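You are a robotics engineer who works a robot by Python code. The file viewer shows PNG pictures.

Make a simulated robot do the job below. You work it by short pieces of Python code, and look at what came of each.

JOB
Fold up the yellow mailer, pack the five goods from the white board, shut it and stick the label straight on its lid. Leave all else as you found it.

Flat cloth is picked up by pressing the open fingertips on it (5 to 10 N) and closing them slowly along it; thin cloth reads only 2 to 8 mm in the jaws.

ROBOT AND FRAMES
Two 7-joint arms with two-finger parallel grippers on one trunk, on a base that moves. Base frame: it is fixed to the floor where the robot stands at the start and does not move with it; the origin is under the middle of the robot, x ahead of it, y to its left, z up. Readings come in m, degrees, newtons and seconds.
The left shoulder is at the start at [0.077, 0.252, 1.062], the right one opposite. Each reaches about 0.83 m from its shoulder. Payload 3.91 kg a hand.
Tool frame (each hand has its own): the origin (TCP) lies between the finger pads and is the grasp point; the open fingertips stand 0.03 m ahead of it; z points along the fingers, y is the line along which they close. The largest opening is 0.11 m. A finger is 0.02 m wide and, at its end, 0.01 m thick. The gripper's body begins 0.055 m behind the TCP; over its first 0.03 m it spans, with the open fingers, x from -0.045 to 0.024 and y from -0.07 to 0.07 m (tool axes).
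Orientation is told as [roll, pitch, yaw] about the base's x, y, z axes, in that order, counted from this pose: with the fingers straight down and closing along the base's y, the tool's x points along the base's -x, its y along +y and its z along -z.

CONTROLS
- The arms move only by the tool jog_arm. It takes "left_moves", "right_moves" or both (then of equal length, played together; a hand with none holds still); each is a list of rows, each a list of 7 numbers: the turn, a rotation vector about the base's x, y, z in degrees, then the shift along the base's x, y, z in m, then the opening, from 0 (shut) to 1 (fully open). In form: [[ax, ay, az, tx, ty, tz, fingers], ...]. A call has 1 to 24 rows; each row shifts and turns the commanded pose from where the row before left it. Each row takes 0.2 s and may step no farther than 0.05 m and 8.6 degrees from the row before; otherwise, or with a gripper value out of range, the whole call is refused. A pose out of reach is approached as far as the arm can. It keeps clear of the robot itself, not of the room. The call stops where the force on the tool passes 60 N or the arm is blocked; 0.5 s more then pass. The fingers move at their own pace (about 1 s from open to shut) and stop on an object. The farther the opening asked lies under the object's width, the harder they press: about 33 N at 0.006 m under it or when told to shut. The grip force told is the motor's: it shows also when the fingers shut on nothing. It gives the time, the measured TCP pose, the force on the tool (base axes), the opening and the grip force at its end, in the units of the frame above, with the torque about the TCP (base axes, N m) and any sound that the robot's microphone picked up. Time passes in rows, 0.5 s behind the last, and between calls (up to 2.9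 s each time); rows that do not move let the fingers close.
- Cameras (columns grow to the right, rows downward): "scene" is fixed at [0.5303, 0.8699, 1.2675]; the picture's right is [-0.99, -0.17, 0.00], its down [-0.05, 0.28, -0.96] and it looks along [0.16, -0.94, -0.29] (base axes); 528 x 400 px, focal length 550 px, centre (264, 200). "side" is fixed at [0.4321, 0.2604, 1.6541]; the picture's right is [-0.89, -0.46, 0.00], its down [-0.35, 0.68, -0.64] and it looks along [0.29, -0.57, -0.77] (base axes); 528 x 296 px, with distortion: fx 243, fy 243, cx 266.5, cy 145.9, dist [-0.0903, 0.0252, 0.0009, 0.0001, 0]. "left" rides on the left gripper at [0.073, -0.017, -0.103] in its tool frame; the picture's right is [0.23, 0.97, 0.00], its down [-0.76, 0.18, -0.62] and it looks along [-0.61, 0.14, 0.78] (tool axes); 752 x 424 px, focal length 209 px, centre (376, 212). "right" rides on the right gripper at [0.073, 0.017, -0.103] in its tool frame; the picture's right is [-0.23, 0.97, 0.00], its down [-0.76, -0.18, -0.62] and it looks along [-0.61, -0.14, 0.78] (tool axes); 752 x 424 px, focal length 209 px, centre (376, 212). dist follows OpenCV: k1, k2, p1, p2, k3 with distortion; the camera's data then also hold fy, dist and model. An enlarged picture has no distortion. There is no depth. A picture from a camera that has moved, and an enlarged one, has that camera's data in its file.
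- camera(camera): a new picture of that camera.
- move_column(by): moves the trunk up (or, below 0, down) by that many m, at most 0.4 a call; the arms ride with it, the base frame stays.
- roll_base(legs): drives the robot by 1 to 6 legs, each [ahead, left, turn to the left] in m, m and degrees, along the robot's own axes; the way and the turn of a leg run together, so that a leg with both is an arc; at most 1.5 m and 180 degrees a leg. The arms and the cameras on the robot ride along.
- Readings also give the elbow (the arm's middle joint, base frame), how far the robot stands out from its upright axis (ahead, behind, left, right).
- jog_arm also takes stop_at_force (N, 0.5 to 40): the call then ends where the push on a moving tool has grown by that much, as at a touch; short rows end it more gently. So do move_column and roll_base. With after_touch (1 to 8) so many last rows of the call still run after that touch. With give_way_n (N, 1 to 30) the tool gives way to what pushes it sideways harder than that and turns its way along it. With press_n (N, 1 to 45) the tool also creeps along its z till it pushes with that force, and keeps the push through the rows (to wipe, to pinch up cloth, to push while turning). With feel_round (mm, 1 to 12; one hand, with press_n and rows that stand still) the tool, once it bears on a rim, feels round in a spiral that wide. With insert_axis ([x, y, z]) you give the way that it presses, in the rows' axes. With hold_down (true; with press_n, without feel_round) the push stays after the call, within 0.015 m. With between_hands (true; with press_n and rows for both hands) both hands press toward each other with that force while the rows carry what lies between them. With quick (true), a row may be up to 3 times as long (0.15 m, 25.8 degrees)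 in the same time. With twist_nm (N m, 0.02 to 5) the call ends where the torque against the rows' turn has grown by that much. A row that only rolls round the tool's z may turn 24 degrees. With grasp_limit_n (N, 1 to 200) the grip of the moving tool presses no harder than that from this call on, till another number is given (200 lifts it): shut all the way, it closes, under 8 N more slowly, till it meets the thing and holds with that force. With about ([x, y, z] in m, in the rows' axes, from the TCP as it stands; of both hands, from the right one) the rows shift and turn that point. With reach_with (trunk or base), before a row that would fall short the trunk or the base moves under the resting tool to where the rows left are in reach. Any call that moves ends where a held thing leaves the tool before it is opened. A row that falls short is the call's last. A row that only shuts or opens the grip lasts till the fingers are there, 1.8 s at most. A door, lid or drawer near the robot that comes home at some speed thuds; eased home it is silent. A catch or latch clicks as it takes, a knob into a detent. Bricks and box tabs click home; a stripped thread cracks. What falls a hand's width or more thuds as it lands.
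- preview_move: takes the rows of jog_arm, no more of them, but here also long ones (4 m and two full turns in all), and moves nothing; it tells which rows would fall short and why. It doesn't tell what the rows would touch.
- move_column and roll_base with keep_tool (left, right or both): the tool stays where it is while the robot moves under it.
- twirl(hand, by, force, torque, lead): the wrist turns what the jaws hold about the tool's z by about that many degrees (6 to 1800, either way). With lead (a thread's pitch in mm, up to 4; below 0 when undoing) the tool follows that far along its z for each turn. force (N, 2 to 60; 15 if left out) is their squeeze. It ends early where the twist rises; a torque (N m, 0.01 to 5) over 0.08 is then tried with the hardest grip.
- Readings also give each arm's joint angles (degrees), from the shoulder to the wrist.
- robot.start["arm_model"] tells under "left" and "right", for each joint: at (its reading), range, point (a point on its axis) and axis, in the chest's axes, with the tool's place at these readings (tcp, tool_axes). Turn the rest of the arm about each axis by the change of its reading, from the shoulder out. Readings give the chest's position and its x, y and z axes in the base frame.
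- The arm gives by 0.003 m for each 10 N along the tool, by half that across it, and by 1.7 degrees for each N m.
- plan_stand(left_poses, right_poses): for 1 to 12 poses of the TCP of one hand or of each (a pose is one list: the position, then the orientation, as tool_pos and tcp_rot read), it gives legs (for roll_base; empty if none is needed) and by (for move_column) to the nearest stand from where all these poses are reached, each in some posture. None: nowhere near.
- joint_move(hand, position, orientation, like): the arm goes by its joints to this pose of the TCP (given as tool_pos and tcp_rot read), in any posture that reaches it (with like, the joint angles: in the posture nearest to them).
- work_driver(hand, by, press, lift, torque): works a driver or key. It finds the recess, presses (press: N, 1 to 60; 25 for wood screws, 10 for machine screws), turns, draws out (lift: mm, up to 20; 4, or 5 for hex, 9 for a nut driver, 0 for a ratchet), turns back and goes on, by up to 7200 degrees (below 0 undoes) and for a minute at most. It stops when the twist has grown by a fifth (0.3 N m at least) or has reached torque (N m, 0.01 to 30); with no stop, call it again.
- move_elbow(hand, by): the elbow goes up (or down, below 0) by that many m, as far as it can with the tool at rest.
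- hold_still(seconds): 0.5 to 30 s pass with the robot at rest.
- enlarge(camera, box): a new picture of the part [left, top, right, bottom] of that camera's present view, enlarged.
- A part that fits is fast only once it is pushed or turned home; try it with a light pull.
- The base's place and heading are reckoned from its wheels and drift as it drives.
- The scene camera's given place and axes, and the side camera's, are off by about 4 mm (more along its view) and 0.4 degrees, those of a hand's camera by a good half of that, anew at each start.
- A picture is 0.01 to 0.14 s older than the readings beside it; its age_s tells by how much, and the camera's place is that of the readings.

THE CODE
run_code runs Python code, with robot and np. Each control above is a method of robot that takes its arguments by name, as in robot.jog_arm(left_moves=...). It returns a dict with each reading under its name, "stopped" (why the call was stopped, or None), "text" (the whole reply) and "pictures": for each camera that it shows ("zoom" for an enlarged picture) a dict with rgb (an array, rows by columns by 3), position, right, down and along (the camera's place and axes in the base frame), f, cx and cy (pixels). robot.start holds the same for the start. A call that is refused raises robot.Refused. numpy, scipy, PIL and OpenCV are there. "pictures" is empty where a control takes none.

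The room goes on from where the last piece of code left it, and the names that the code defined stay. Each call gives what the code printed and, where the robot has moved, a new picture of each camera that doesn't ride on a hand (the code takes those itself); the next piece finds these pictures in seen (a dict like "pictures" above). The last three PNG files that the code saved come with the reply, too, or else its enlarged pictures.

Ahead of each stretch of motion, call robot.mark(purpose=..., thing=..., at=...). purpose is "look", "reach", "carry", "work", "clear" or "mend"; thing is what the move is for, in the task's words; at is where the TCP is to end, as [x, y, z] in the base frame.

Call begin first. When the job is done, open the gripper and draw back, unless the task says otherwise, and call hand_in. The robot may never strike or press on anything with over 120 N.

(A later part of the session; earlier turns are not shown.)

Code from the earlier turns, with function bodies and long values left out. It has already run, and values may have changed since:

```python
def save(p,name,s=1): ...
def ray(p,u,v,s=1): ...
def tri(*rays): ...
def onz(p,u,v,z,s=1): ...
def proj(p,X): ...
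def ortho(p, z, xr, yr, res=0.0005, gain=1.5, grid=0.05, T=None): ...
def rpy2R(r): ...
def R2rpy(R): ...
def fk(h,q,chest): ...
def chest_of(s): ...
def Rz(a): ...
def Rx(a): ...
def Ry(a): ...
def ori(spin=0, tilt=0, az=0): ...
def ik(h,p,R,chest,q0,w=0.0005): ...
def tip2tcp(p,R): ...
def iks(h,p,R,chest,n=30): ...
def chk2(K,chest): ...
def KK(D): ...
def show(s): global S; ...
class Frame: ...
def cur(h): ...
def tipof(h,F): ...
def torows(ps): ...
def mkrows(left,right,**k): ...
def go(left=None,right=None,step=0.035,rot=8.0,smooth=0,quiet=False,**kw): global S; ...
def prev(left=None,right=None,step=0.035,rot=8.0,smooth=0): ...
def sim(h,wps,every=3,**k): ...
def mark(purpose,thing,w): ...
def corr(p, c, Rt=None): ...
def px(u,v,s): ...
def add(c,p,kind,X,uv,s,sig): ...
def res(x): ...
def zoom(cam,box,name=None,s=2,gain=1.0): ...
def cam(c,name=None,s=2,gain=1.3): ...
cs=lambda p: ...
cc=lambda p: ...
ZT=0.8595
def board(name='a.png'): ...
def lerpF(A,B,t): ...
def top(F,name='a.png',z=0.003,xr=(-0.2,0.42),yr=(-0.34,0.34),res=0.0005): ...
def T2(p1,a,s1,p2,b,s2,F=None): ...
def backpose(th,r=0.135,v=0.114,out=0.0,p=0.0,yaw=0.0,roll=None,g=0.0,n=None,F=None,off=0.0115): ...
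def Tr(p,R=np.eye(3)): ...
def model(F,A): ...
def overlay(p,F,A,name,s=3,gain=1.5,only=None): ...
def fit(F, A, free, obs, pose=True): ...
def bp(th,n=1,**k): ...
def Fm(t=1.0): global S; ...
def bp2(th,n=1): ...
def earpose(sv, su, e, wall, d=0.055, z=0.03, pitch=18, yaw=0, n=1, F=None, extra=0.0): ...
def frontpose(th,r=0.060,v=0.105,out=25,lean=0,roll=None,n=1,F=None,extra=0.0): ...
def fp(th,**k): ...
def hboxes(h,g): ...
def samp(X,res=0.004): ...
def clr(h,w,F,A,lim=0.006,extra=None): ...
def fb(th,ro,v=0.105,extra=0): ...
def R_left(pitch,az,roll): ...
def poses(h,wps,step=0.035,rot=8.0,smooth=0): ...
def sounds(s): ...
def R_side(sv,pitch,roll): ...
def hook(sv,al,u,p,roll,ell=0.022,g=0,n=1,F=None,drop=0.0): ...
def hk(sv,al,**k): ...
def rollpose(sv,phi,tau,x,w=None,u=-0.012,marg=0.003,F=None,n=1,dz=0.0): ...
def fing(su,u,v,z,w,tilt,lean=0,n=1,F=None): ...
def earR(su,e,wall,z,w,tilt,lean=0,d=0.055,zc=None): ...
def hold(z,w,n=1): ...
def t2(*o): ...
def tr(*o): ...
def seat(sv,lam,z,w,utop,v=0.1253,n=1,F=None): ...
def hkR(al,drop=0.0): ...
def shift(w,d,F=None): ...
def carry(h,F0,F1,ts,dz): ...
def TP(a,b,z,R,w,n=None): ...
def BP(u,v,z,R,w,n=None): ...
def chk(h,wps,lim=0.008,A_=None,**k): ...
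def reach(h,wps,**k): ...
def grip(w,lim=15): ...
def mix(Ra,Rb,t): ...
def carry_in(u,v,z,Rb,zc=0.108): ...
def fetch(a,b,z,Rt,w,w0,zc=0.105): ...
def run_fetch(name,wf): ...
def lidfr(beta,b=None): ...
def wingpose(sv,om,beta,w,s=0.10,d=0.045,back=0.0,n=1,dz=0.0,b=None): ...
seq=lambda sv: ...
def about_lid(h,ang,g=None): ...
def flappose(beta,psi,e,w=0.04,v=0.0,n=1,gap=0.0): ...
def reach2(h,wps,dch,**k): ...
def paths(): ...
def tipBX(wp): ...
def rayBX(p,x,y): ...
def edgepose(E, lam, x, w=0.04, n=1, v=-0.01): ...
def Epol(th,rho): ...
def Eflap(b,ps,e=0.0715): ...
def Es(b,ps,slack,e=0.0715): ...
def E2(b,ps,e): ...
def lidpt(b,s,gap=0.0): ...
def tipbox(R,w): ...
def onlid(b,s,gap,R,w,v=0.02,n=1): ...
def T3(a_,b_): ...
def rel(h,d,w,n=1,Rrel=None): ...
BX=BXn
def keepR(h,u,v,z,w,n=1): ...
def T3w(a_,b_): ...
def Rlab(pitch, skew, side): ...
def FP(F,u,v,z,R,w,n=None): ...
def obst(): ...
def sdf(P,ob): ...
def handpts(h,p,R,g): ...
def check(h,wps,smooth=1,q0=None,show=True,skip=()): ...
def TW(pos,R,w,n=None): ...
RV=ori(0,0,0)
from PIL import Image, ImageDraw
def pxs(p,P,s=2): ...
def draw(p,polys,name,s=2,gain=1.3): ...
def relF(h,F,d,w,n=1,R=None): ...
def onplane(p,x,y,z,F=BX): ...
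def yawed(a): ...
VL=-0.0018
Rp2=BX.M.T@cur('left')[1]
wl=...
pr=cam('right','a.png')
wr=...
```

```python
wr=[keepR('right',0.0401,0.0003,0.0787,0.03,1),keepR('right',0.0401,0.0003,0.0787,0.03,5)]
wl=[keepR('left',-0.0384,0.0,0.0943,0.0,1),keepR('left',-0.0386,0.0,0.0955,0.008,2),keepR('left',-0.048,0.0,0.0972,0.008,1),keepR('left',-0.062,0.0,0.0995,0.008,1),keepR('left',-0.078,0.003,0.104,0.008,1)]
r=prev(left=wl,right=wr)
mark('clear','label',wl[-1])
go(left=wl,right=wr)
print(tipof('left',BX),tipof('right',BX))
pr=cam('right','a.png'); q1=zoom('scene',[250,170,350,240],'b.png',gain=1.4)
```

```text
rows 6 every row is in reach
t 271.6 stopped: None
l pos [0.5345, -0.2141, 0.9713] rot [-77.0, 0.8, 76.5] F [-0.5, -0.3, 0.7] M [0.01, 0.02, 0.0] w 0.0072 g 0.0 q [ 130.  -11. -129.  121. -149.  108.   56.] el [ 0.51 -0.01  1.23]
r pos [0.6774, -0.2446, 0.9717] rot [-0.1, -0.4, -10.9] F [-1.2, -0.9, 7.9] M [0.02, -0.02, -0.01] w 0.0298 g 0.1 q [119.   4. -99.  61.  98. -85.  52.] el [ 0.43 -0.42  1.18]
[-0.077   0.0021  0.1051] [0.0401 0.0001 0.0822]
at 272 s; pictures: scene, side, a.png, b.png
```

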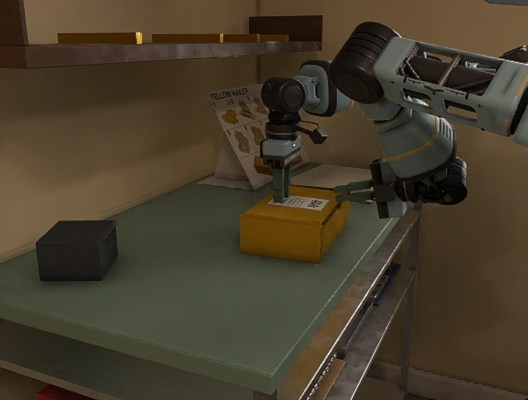

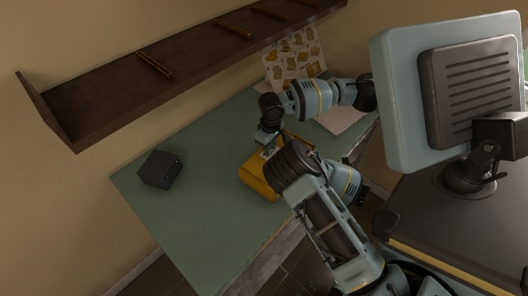

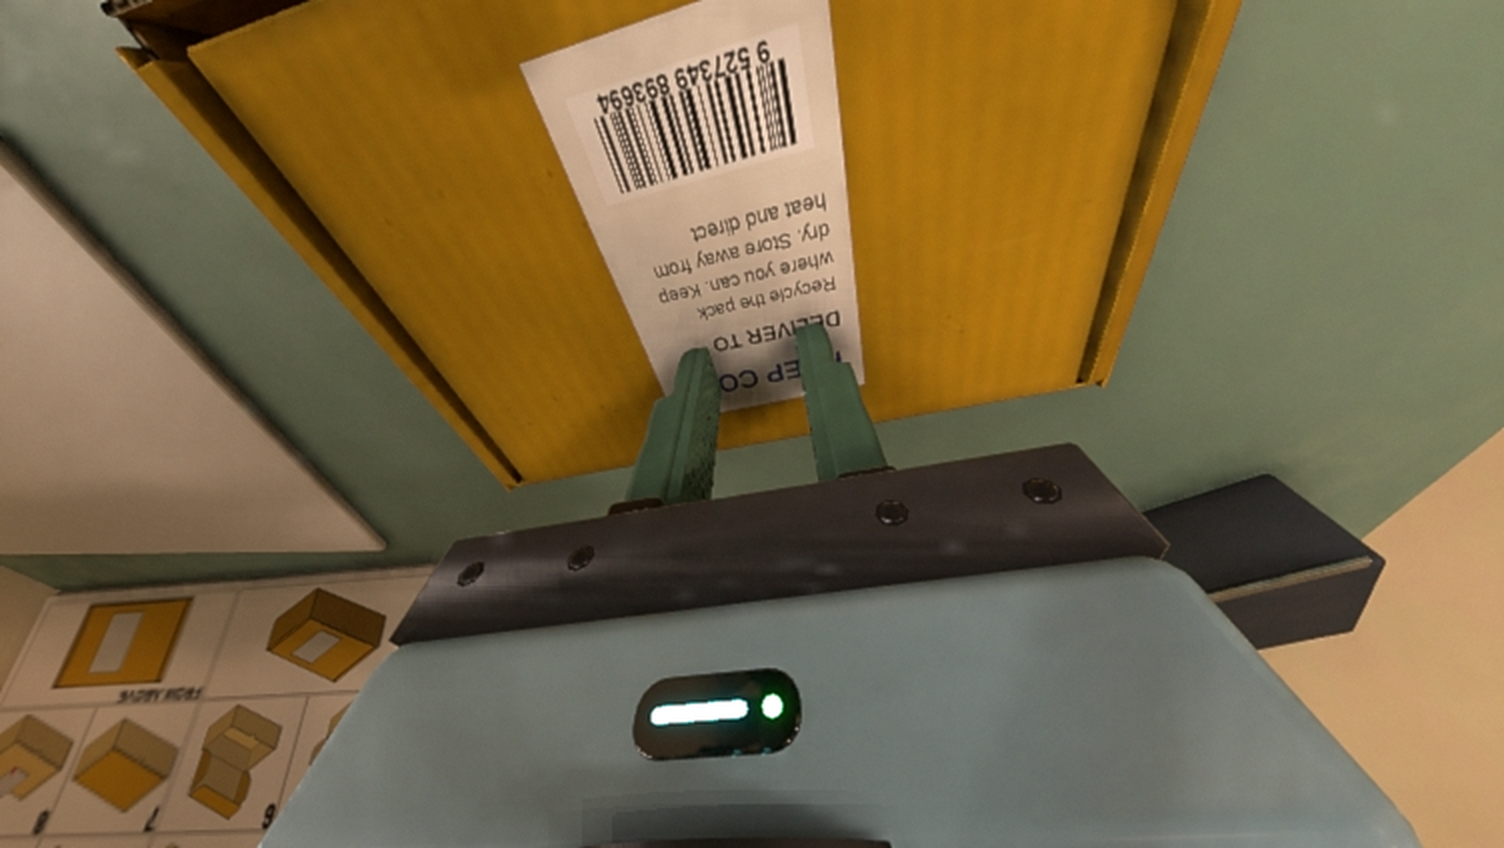

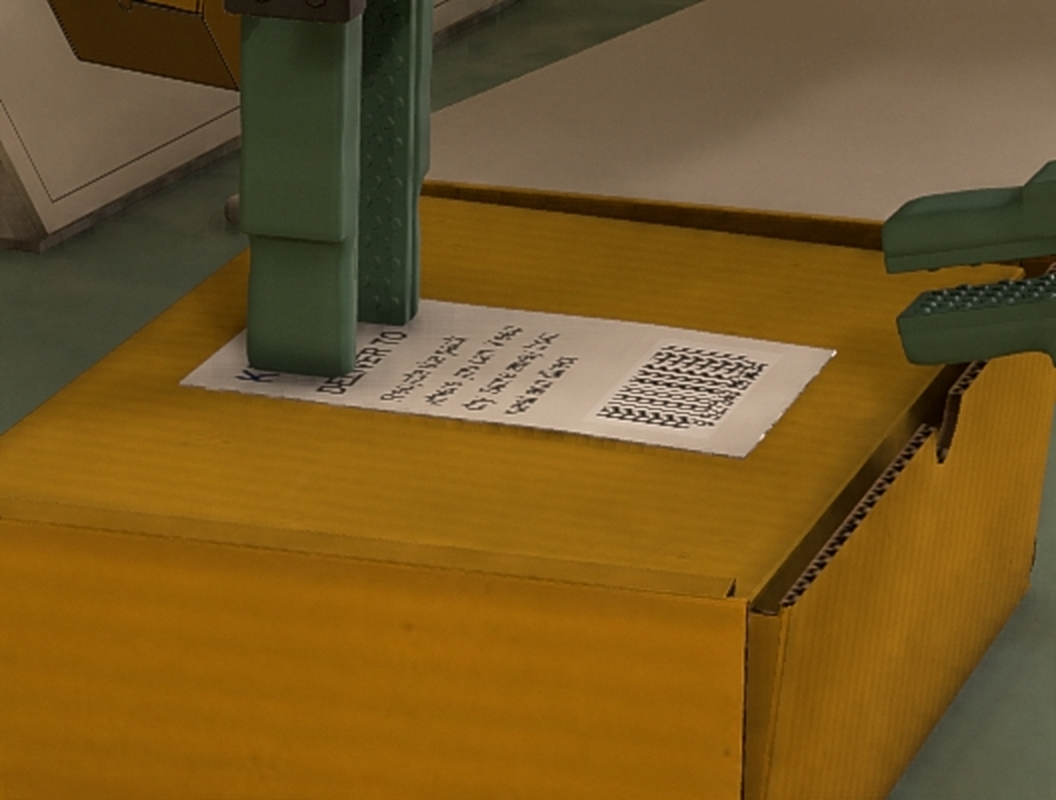

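```python
COMP={'right':True}
wr=[keepR('right',0.036,0.0008,0.0875,0.03,1),keepR('right',0.018,0.001,0.089,0.03,1),keepR('right',0.003,0.001,0.085,0.03,1),keepR('right',0.002,0.001,0.0772,0.03,1),keepR('right',0.002,0.001,0.0772,0.03,3),
    keepR('right',0.000,0.001,0.0862,0.03,1),keepR('right',-0.019,0.001,0.088,0.03,1),keepR('right',-0.036,0.001,0.084,0.03,1),keepR('right',-0.037,0.001,0.0759,0.03,1),keepR('right',-0.037,0.001,0.0759,0.03,2)]
Rl=cur('left')[1]
def LP(u,v,z,R,w,n): return (BX.w(np.array([u,v,z]))-R[:,2]*0.03,R,w/0.11,n)
wl=[LP(-0.085,0.025,0.116,Rl,0.012,1),LP(-0.083,0.09,0.145,Rl,0.03,2),LP(-0.065,0.19,0.185,Rl,0.08,3),LP(-0.05,0.26,0.205,Rl,0.11,3),LP(-0.05,0.26,0.205,Rl,0.11,4)]
check('left',wl,smooth=0); r=prev(left=wl,right=wr)
mark('work','label',wr[-1])
go(left=wl,right=wr)
COMP={}
print(tipof('left',BX),tipof('right',BX))
pr=cam('right','a.png'); q1=zoom('scene',[250,170,350,240],'b.png',gain=1.4); q2=zoom('side',[235,120,325,210],'c.png',gain=1.4)
```

```text
n 14 err 0.043 qmin [ 130.  -11. -147.  121. -164.   82.   41.] qmax [ 158.   37. -129.  144. -149.  110.   59.] qend [ 158.   37. -147.  144. -164.   82.   41.] elbow [0.4  0.39 0.47]
   [(('box', 'tip+'), 0.0093, 0), (('box', 'root+'), 0.0195, 0), (('box', 'tip-'), 0.0268, 0)]
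rows 13 left hand would fall short: row 5, 6, 7, 8, 9 (row 5: joint 4 at its end (1 is at the shoulder); short by 0.025 m and 0.0 degrees; the last pose is in reach with the trunk moved by -0.3 m; with reach_with the robot looks for a place from which the rows are in reach)
  >> ['left hand out of reach, approached as far as the arm can: row 5 (row 5: joint 4 at its end (1 is at the shoulder); short by 0.025 m and 0.0 degrees)']
t 272.9 stopped: None
l pos [0.5617, -0.0855, 1.0275] rot [-76.9, 0.9, 76.8] F [-0.5, -0.5, 0.2] M [0.0, 0.02, 0.04] w 0.0634 g 0.0 q [ 149.    2. -142.  144. -152.  102.   68.] el [0.51 0.06 1.33]
r pos [0.6409, -0.2362, 0.9693] rot [0.0, -0.5, -11.0] F [0.4, 0.0, 9.5] M [-0.01, -0.14, -0.06] w 0.0298 g 0.0 q [120.   9. -99.  74.  97. -83.  60.] el [ 0.42 -0.45  1.19]
[-0.0742  0.1336  0.1612] [0.0027 0.0017 0.0798]
at 273 s; pictures: scene, side, a.png, b.png, c.png
```

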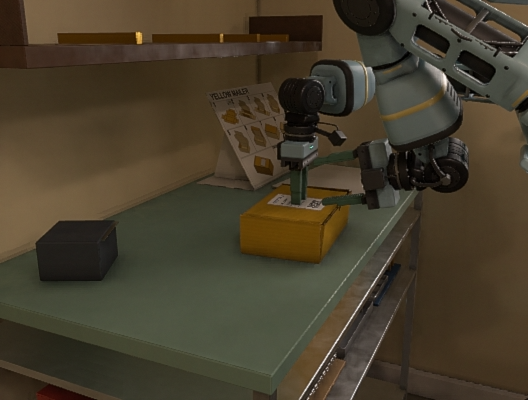

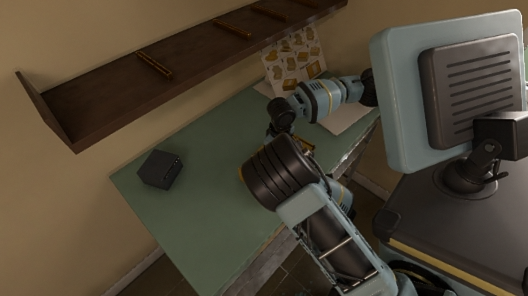

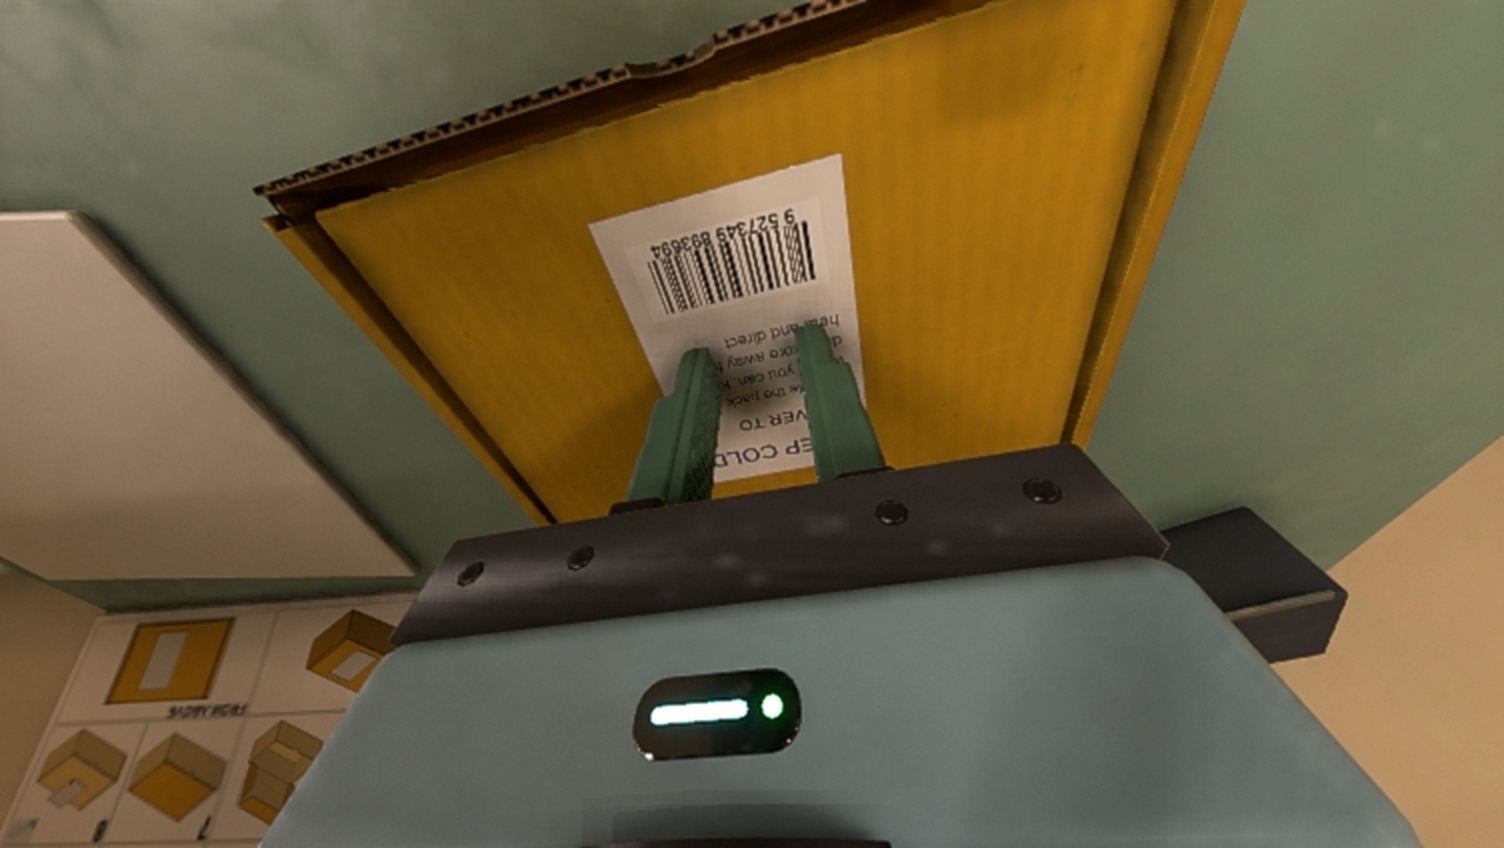

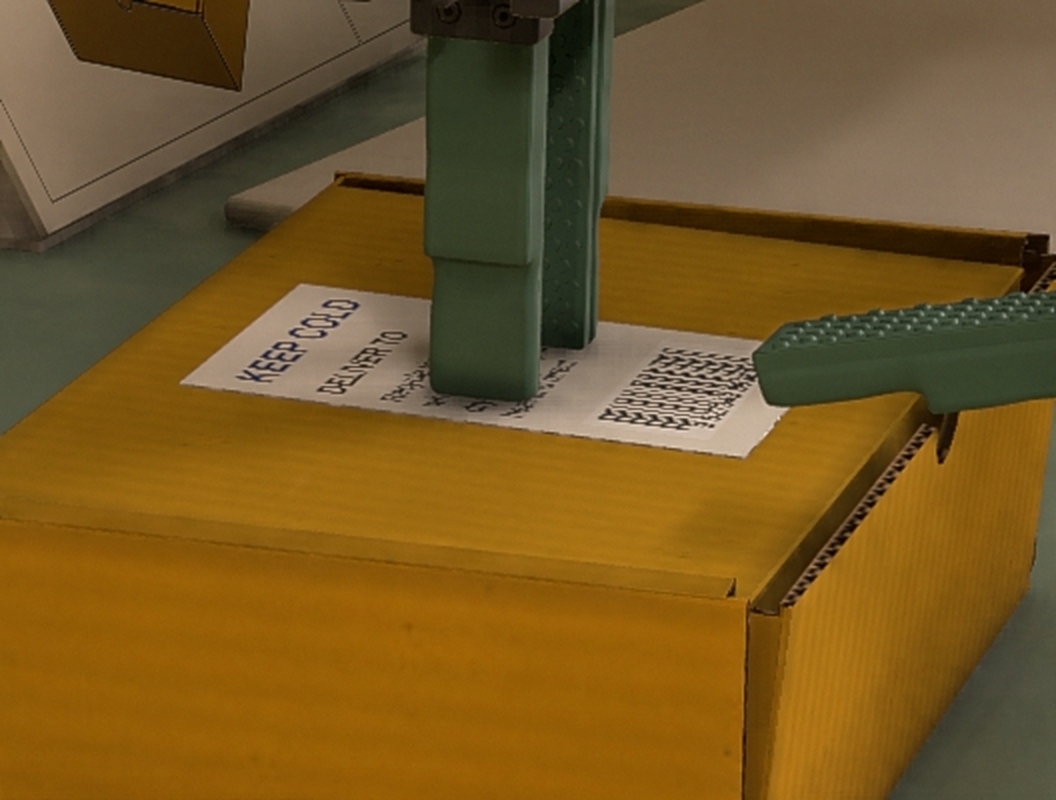

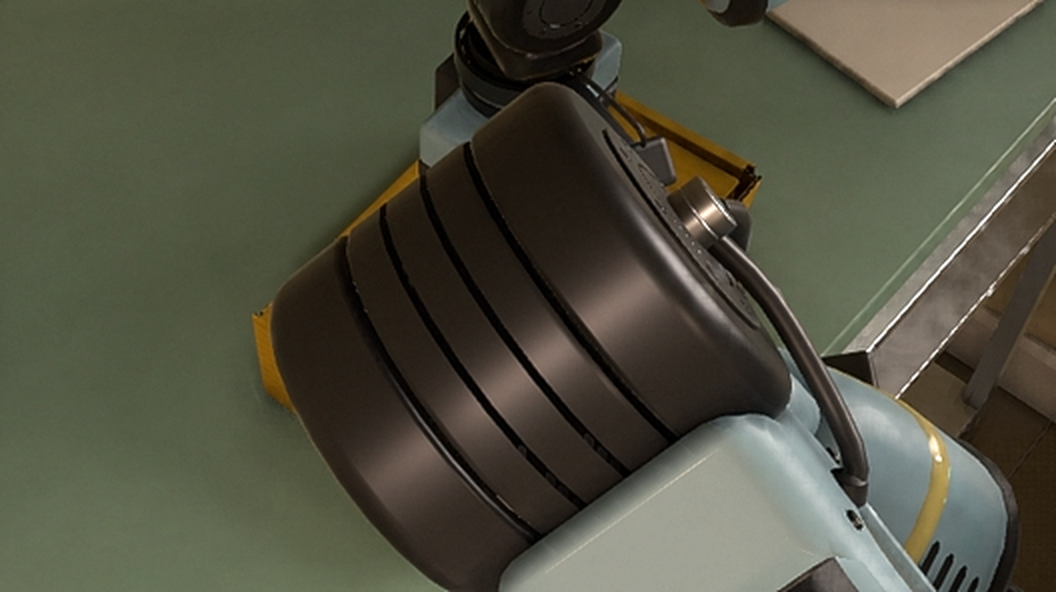

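```python
COMP={'right':True}
wr=[keepR('right',0.000,0.001,0.0858,0.03,1),keepR('right',-0.019,0.001,0.087,0.03,1),keepR('right',-0.036,0.001,0.083,0.03,1),keepR('right',-0.037,0.001,0.0748,0.03,1),keepR('right',-0.037,0.001,0.0748,0.03,3)]
Rl=cur('left')[1]
def pit(a): return BX.M@Ry(a)@BX.M.T@Rl
wl=[LP(-0.052,0.155,0.168,pit(5),0.08,1),LP(-0.005,0.22,0.185,pit(17),0.11,3),LP(0.02,0.28,0.20,pit(28),0.11,3)]
check('left',wl,smooth=0); r=prev(left=wl,right=wr)
COMP={}
```

```text
n 8 err 0.0 qmin [ 149.    2. -147.  130. -154.   50.    7.] qmax [ 169.   48. -142.  144. -127.  102.   68.] qend [ 169.   48. -147.  130. -127.   50.    7.] elbow [0.34 0.44 0.48]
   [(('box', 'tip+'), 0.0161, 0)]
rows 7 every row is in reach
at 273 s; pictures: scene, side
```

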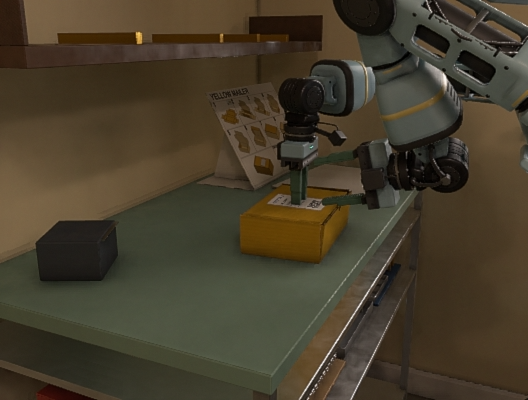

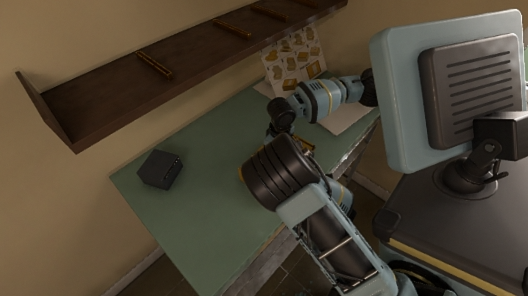

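```python
COMP={'right':True}
wl=[LP(-0.050,0.152,0.170,pit(3),0.08,1),LP(0.02,0.21,0.20,pit(12),0.11,3),LP(0.08,0.26,0.235,pit(21),0.11,3)]
check('left',wl,smooth=0); r=prev(left=wl,right=wr)
txt=r['text'] if isinstance(r,dict) else str(r)
print(type(r))
ok=True
import io,contextlib
b_=io.StringIO()
with contextlib.redirect_stdout(b_): prev(left=wl,right=wr)
if 'every row is in reach' in b_.getvalue():
    mark('work','label',wr[-1])
    go(left=wl,right=wr)
    print(tipof('left',BX),tipof('right',BX))
    pr=cam('right','a.png'); q1=zoom('scene',[250,170,350,240],'b.png',gain=1.4); q2=zoom('side',[235,120,325,210],'c.png',gain=1.4)
COMP={}
```

```text
n 8 err 0.0 qmin [ 149.    2. -147.  120. -156.   45.   13.] qmax [ 167.   39. -142.  144. -132.  102.   68.] qend [ 167.   39. -147.  120. -132.   45.   13.] elbow [0.37 0.4  0.5 ]
   [(('box', 'tip+'), 0.0161, 0)]
rows 7 every row is in reach
<class 'NoneType'>
t 274.8 stopped: None
l pos [0.7403, 0.0093, 1.1129] rot [-56.0, 1.6, 77.2] F [-0.2, -0.1, 0.7] M [-0.01, 0.02, 0.0] w 0.1096 g 0.0 q [ 153.   50. -126.  120. -131.   57.   -1.] el [0.48 0.33 1.29]
r pos [0.5998, -0.2293, 0.9679] rot [0.0, -0.5, -11.0] F [0.2, -1.9, 8.7] M [-0.03, -0.08, 0.01] w 0.0301 g 0.1 q [121.  12. -99.  85.  96. -82.  68.] el [ 0.41 -0.47  1.19]
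[0.0793 0.26   0.2366] [-0.0389  0.0008  0.0784]
at 275 s; pictures: scene, side, a.png, b.png, c.png
```

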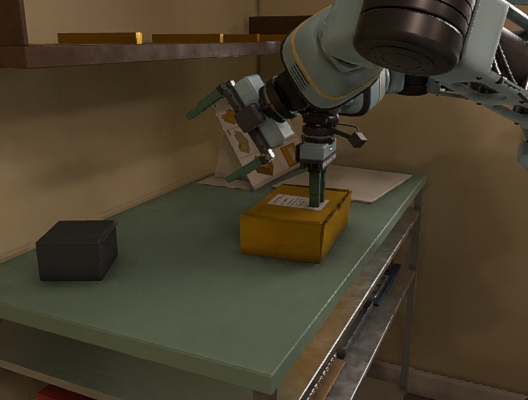

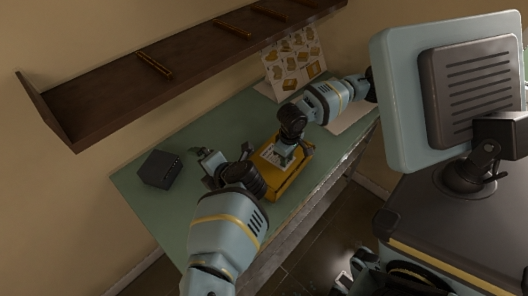

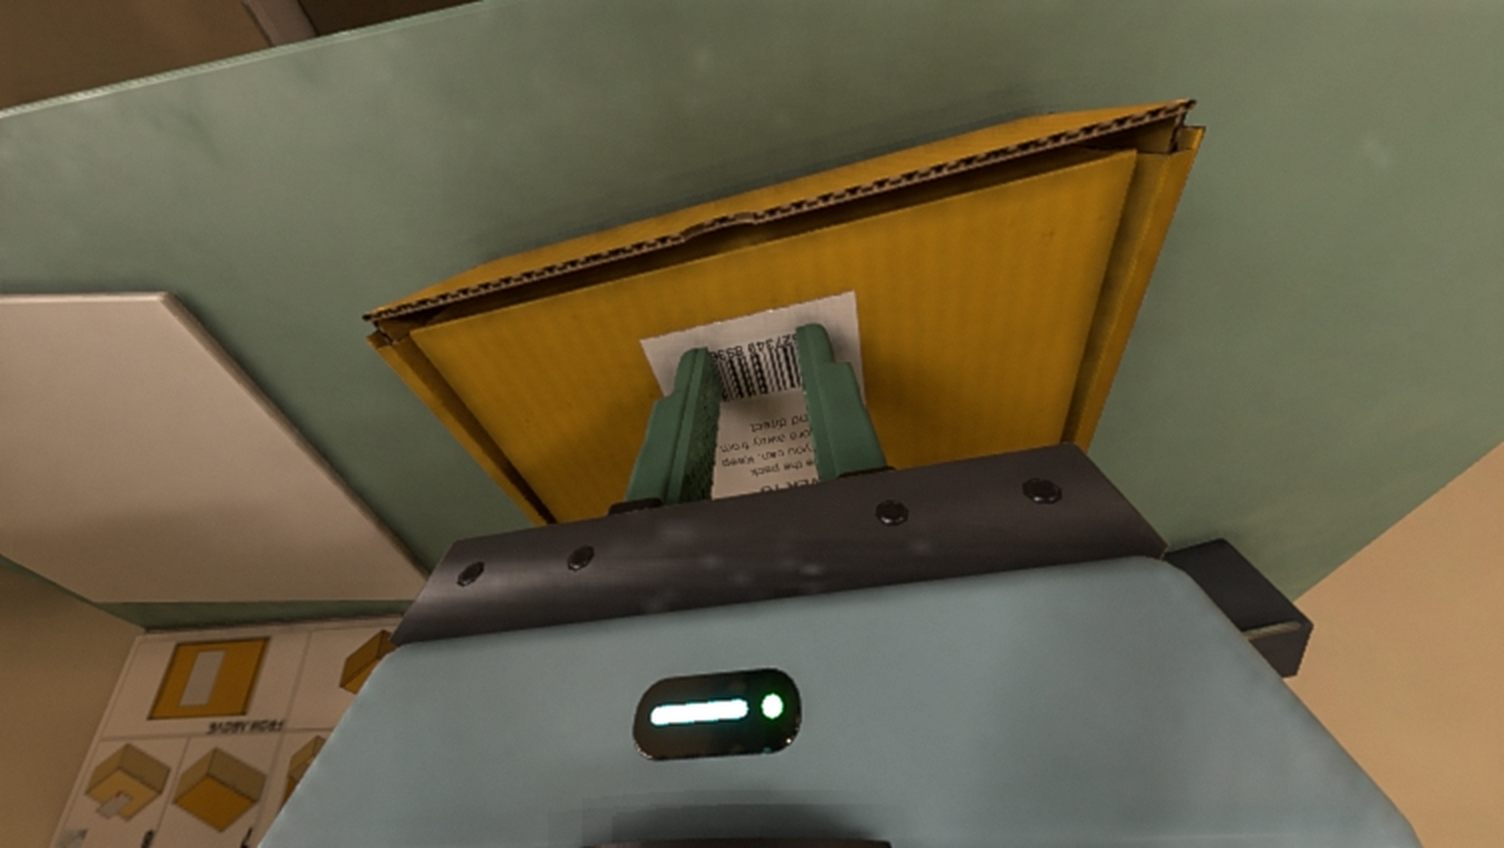

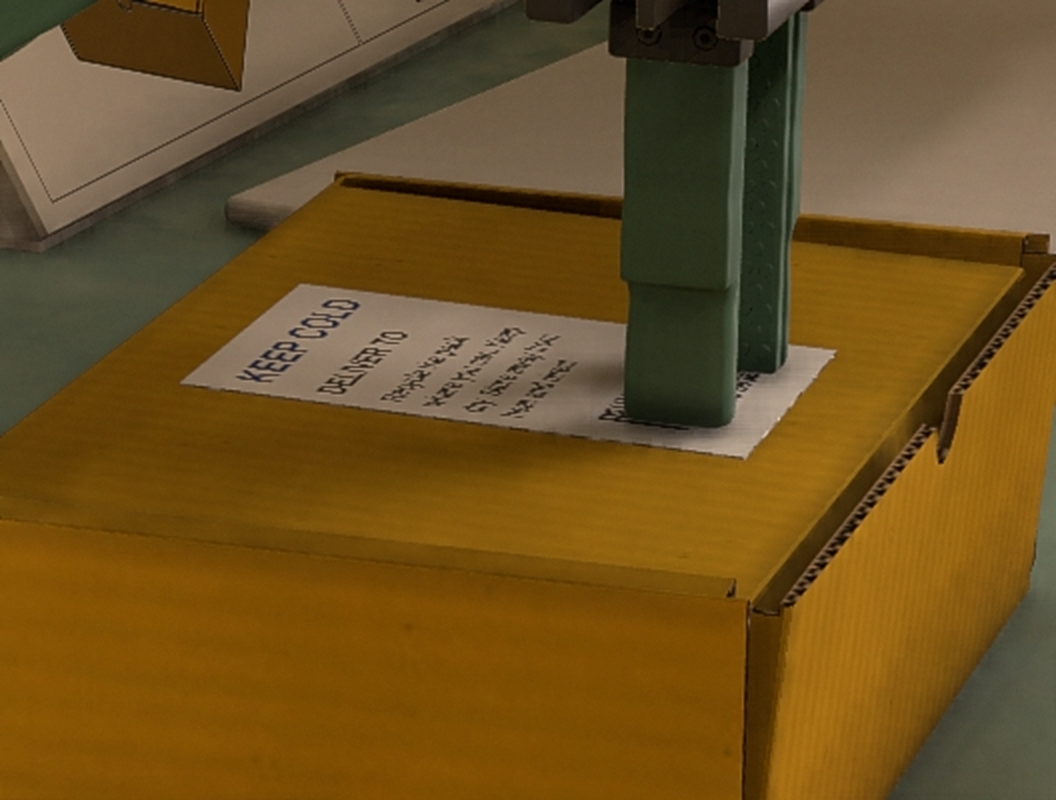

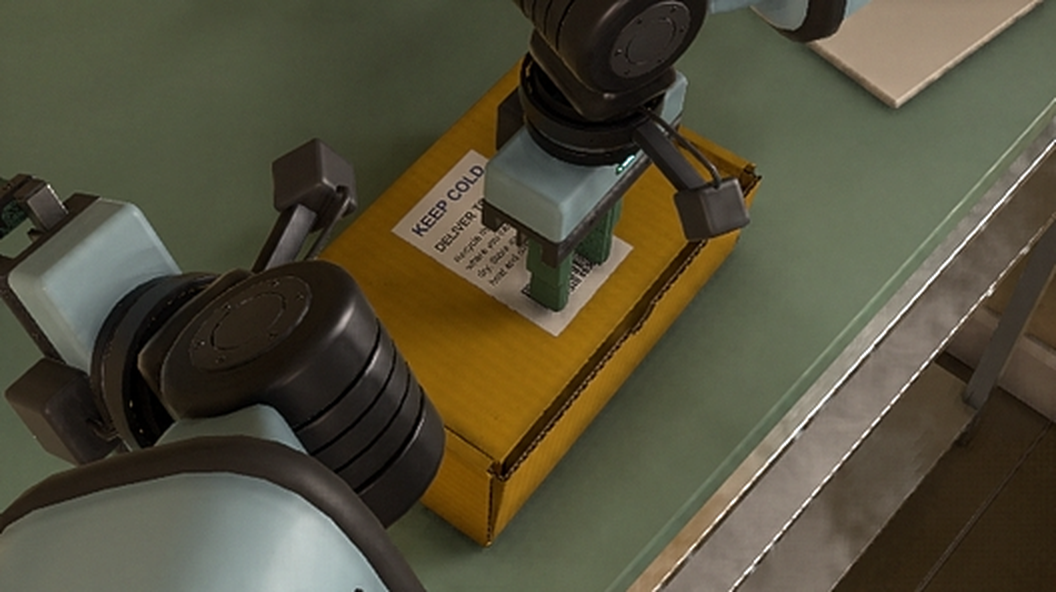

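```python
COMP={'right':True}
wr=[keepR('right',-0.041,0.001,0.0762,0.03,1),keepR('right',-0.047,0.001,0.0762,0.03,2)]
mark('work','label',wr[-1])
go(right=wr)
COMP={}
print(tipof('right',BX))
q1b=zoom('scene',[250,170,350,240],'b.png',gain=1.4); pr2=cam('right','a.png')
```

```text
t 275.6 stopped: None
l pos [0.7406, 0.0092, 1.1126] rot [-56.0, 1.6, 77.2] F [-0.2, 0.1, 0.4] M [-0.03, -0.01, -0.01] w 0.1096 g 0.2 q [ 153.   50. -126.  120. -131.   57.   -1.] el [0.48 0.33 1.29]
r pos [0.5939, -0.2265, 0.9677] rot [0.1, -0.6, -11.0] F [3.5, -0.2, 7.2] M [-0.01, -0.16, 0.04] w 0.0301 g 0.0 q [121.  13. -99.  88.  96. -82.  69.] el [ 0.41 -0.47  1.2 ]
[-0.0452  0.0025  0.0782]
at 276 s; pictures: scene, side, b.png, a.png
```

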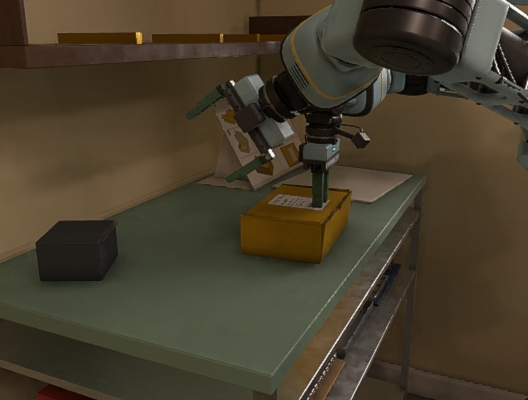

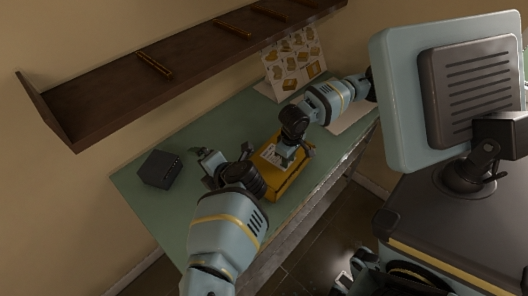

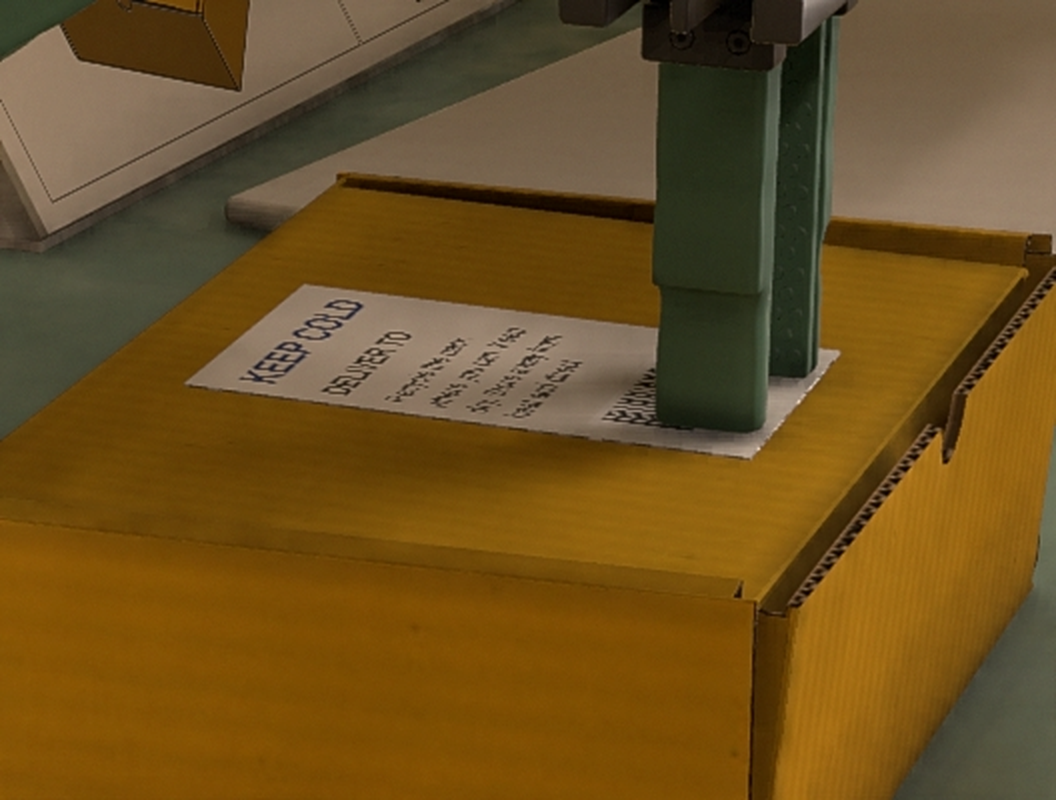

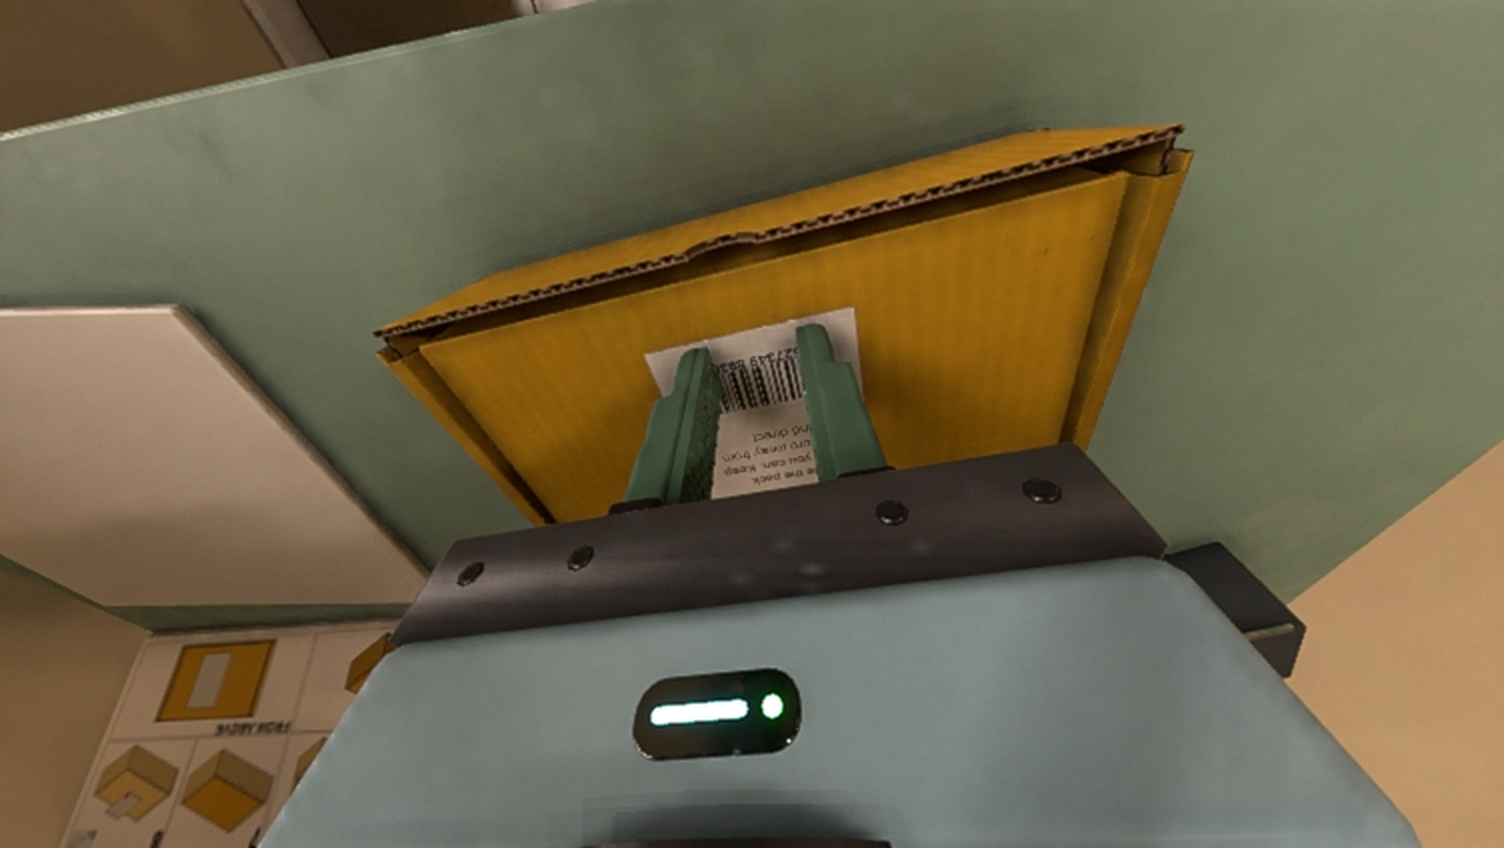

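```python
COMP={'right':True}
wr=[keepR('right',-0.0455,0.002,0.092,0.03,1),keepR('right',-0.04,-0.02,0.14,0.06),keepR('right',-0.02,-0.09,0.205,0.11),keepR('right',-0.005,-0.15,0.24,0.11)]
b_=io.StringIO()
with contextlib.redirect_stdout(b_): prev(right=wr)
print(b_.getvalue())
if 'every row is in reach' in b_.getvalue():
    mark('clear','yellow mailer',wr[-1])
    go(right=wr,smooth=1)
    print(tipof('right',BX))
    pr=cam('right','a.png'); q1=zoom('scene',[225,160,375,280],'b.png',gain=1.4); q2=zoom('side',[235,120,325,210],'c.png',gain=1.4)
COMP={}
```

```text
rows 7 every row is in reach

t 277.5 stopped: None
l pos [0.7408, 0.0092, 1.1128] rot [-56.0, 1.6, 77.2] F [-0.4, -0.5, 0.4] M [0.02, -0.02, 0.02] w 0.1096 g 0.0 q [ 152.   50. -127.  120. -131.   57.   -1.] el [0.48 0.33 1.29]
r pos [0.6049, -0.3867, 1.13] rot [0.4, -0.1, -10.7] F [-0.3, 0.2, 0.4] M [0.0, 0.02, -0.03] w 0.1103 g 0.1 q [133.  29. -93.  80. 106. -99.  48.] el [ 0.35 -0.55  1.26]
[-0.0049 -0.1527  0.2405]
at 277 s; pictures: scene, side, a.png, b.png, c.png
```

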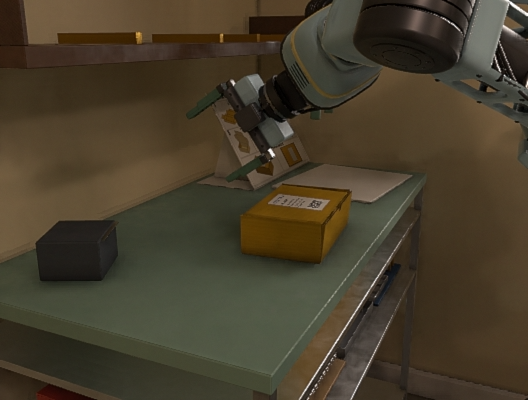

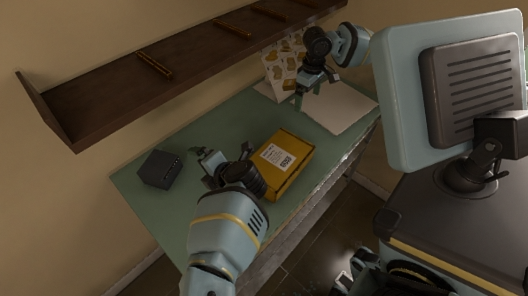

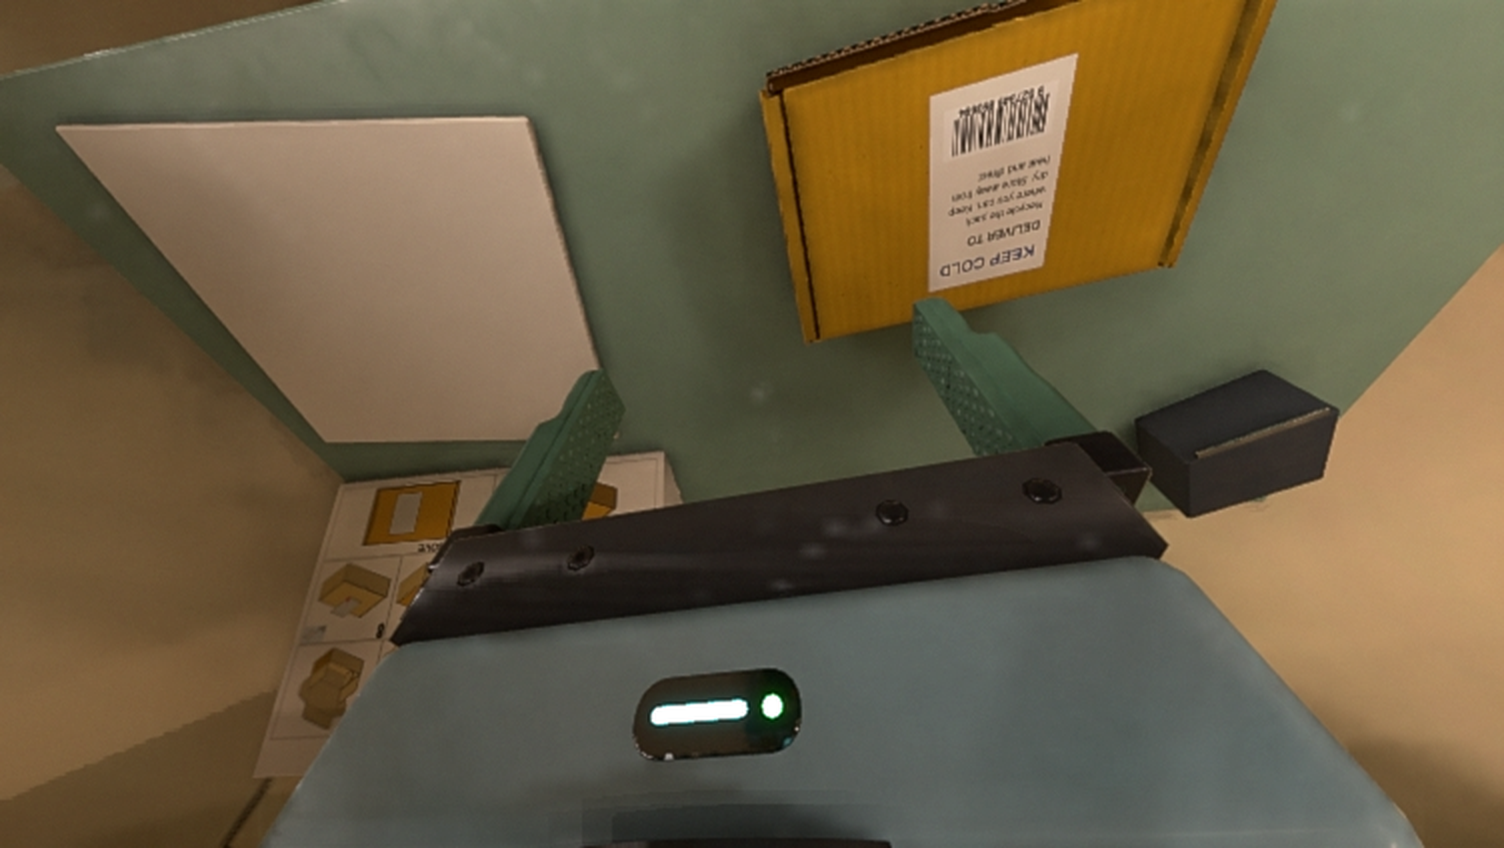

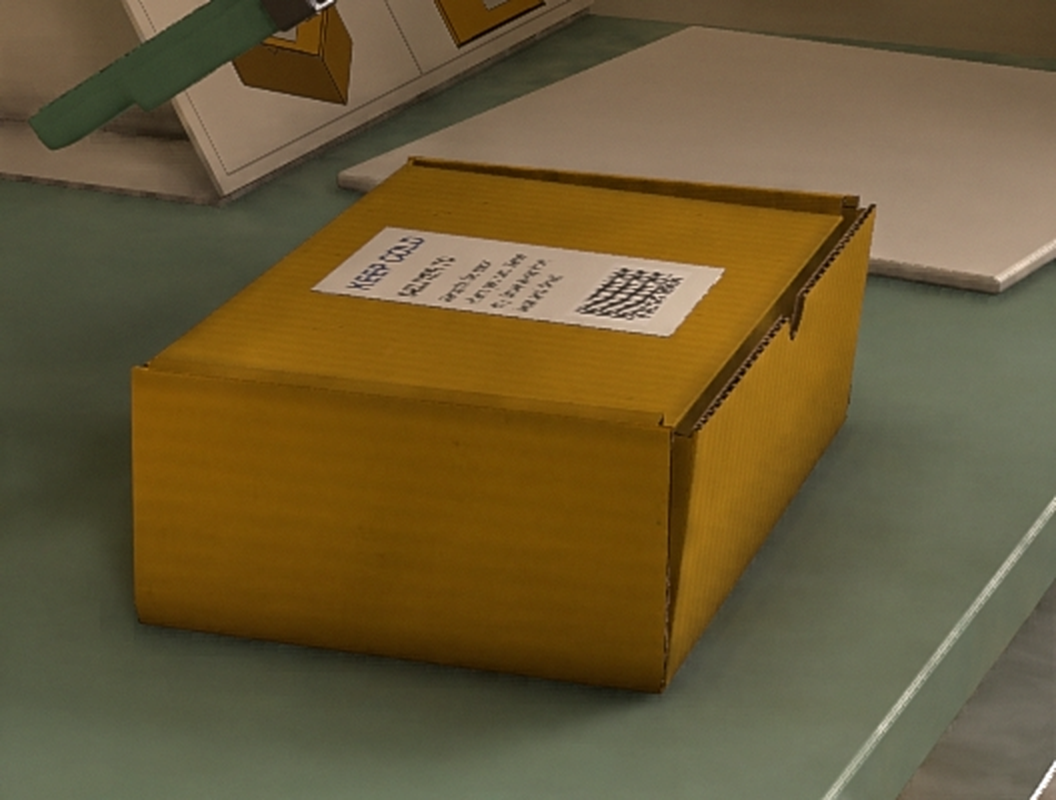

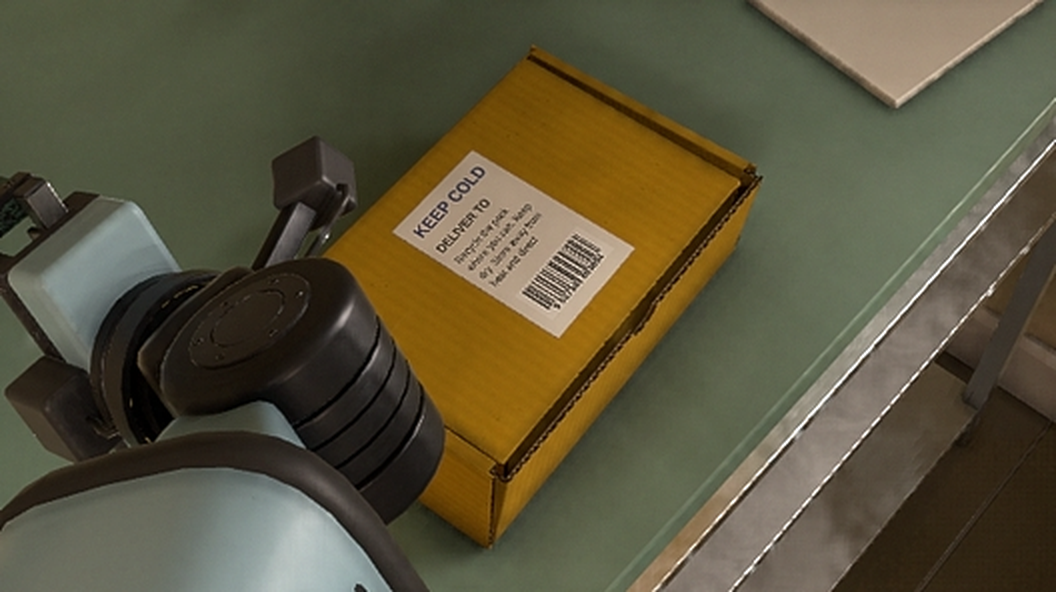

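```python
r=robot.hold_still(seconds=3)
Lc={k:onplane(q2,x,y,z) for k,(x,y,z) in {'BL':(392,231,0.081),'BR':(472,150,0.081),'FR':(634,248,0.077),'FL':(558,337,0.077)}.items()}
Dc={k:onplane(q2,x,y,z) for k,(x,y,z) in {'FL':(504,463,0.0757),'FR':(739,181,0.0757),'BR':(528,56,0.0805)}.items()}
print(Lc,Dc)
ang=lambda a,b: np.degrees(np.arctan2((b-a)[1],(b-a)[0]))
print('label long edges',ang(Lc['FL'],Lc['BL']),ang(Lc['FR'],Lc['BR']),'short',ang(Lc['FR'],Lc['FL'])-90,'lid front',ang(Dc['FR'],Dc['FL'])-90)
print('label centre',np.mean(list(Lc.values()),0),'lid centre',(Dc['FL']+Dc['BR'])/2)
q1c=zoom('scene',[225,160,375,280],None,gain=1.4)
a0=robot.start['pictures']['scene']['rgb']; a1=robot.camera(camera='scene')['pictures']['scene']['rgb']
Image.fromarray(np.clip(np.hstack([a0,a1])*1.4,0,255).astype('uint8')).resize((1584,600)).save('a.png')
Image.fromarray(np.clip(np.hstack([q1['rgb'],q1c['rgb']])*1.4,0,255).astype('uint8')).resize((1584,600)).save('b.png')
```

```text
{'BL': array([0.0575, 0.0386, 0.081 ]), 'BR': array([ 0.0579, -0.0368,  0.081 ]), 'FR': array([-0.0555, -0.0378,  0.077 ]), 'FL': array([-0.056 ,  0.0373,  0.077 ])} {'FL': array([-0.0779,  0.116 ,  0.0757]), 'FR': array([-0.0766, -0.1171,  0.0757]), 'BR': array([ 0.0767, -0.1192,  0.0805])}
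label long edges 0.6562225238654025 0.5052406914942605 short 0.3814576096421547 lid front 0.31953556907349423
label centre [0.001  0.0003 0.079 ] lid centre [-0.0006 -0.0016  0.0781]
at 280 s; pictures: scene, side, a.png, b.png
```

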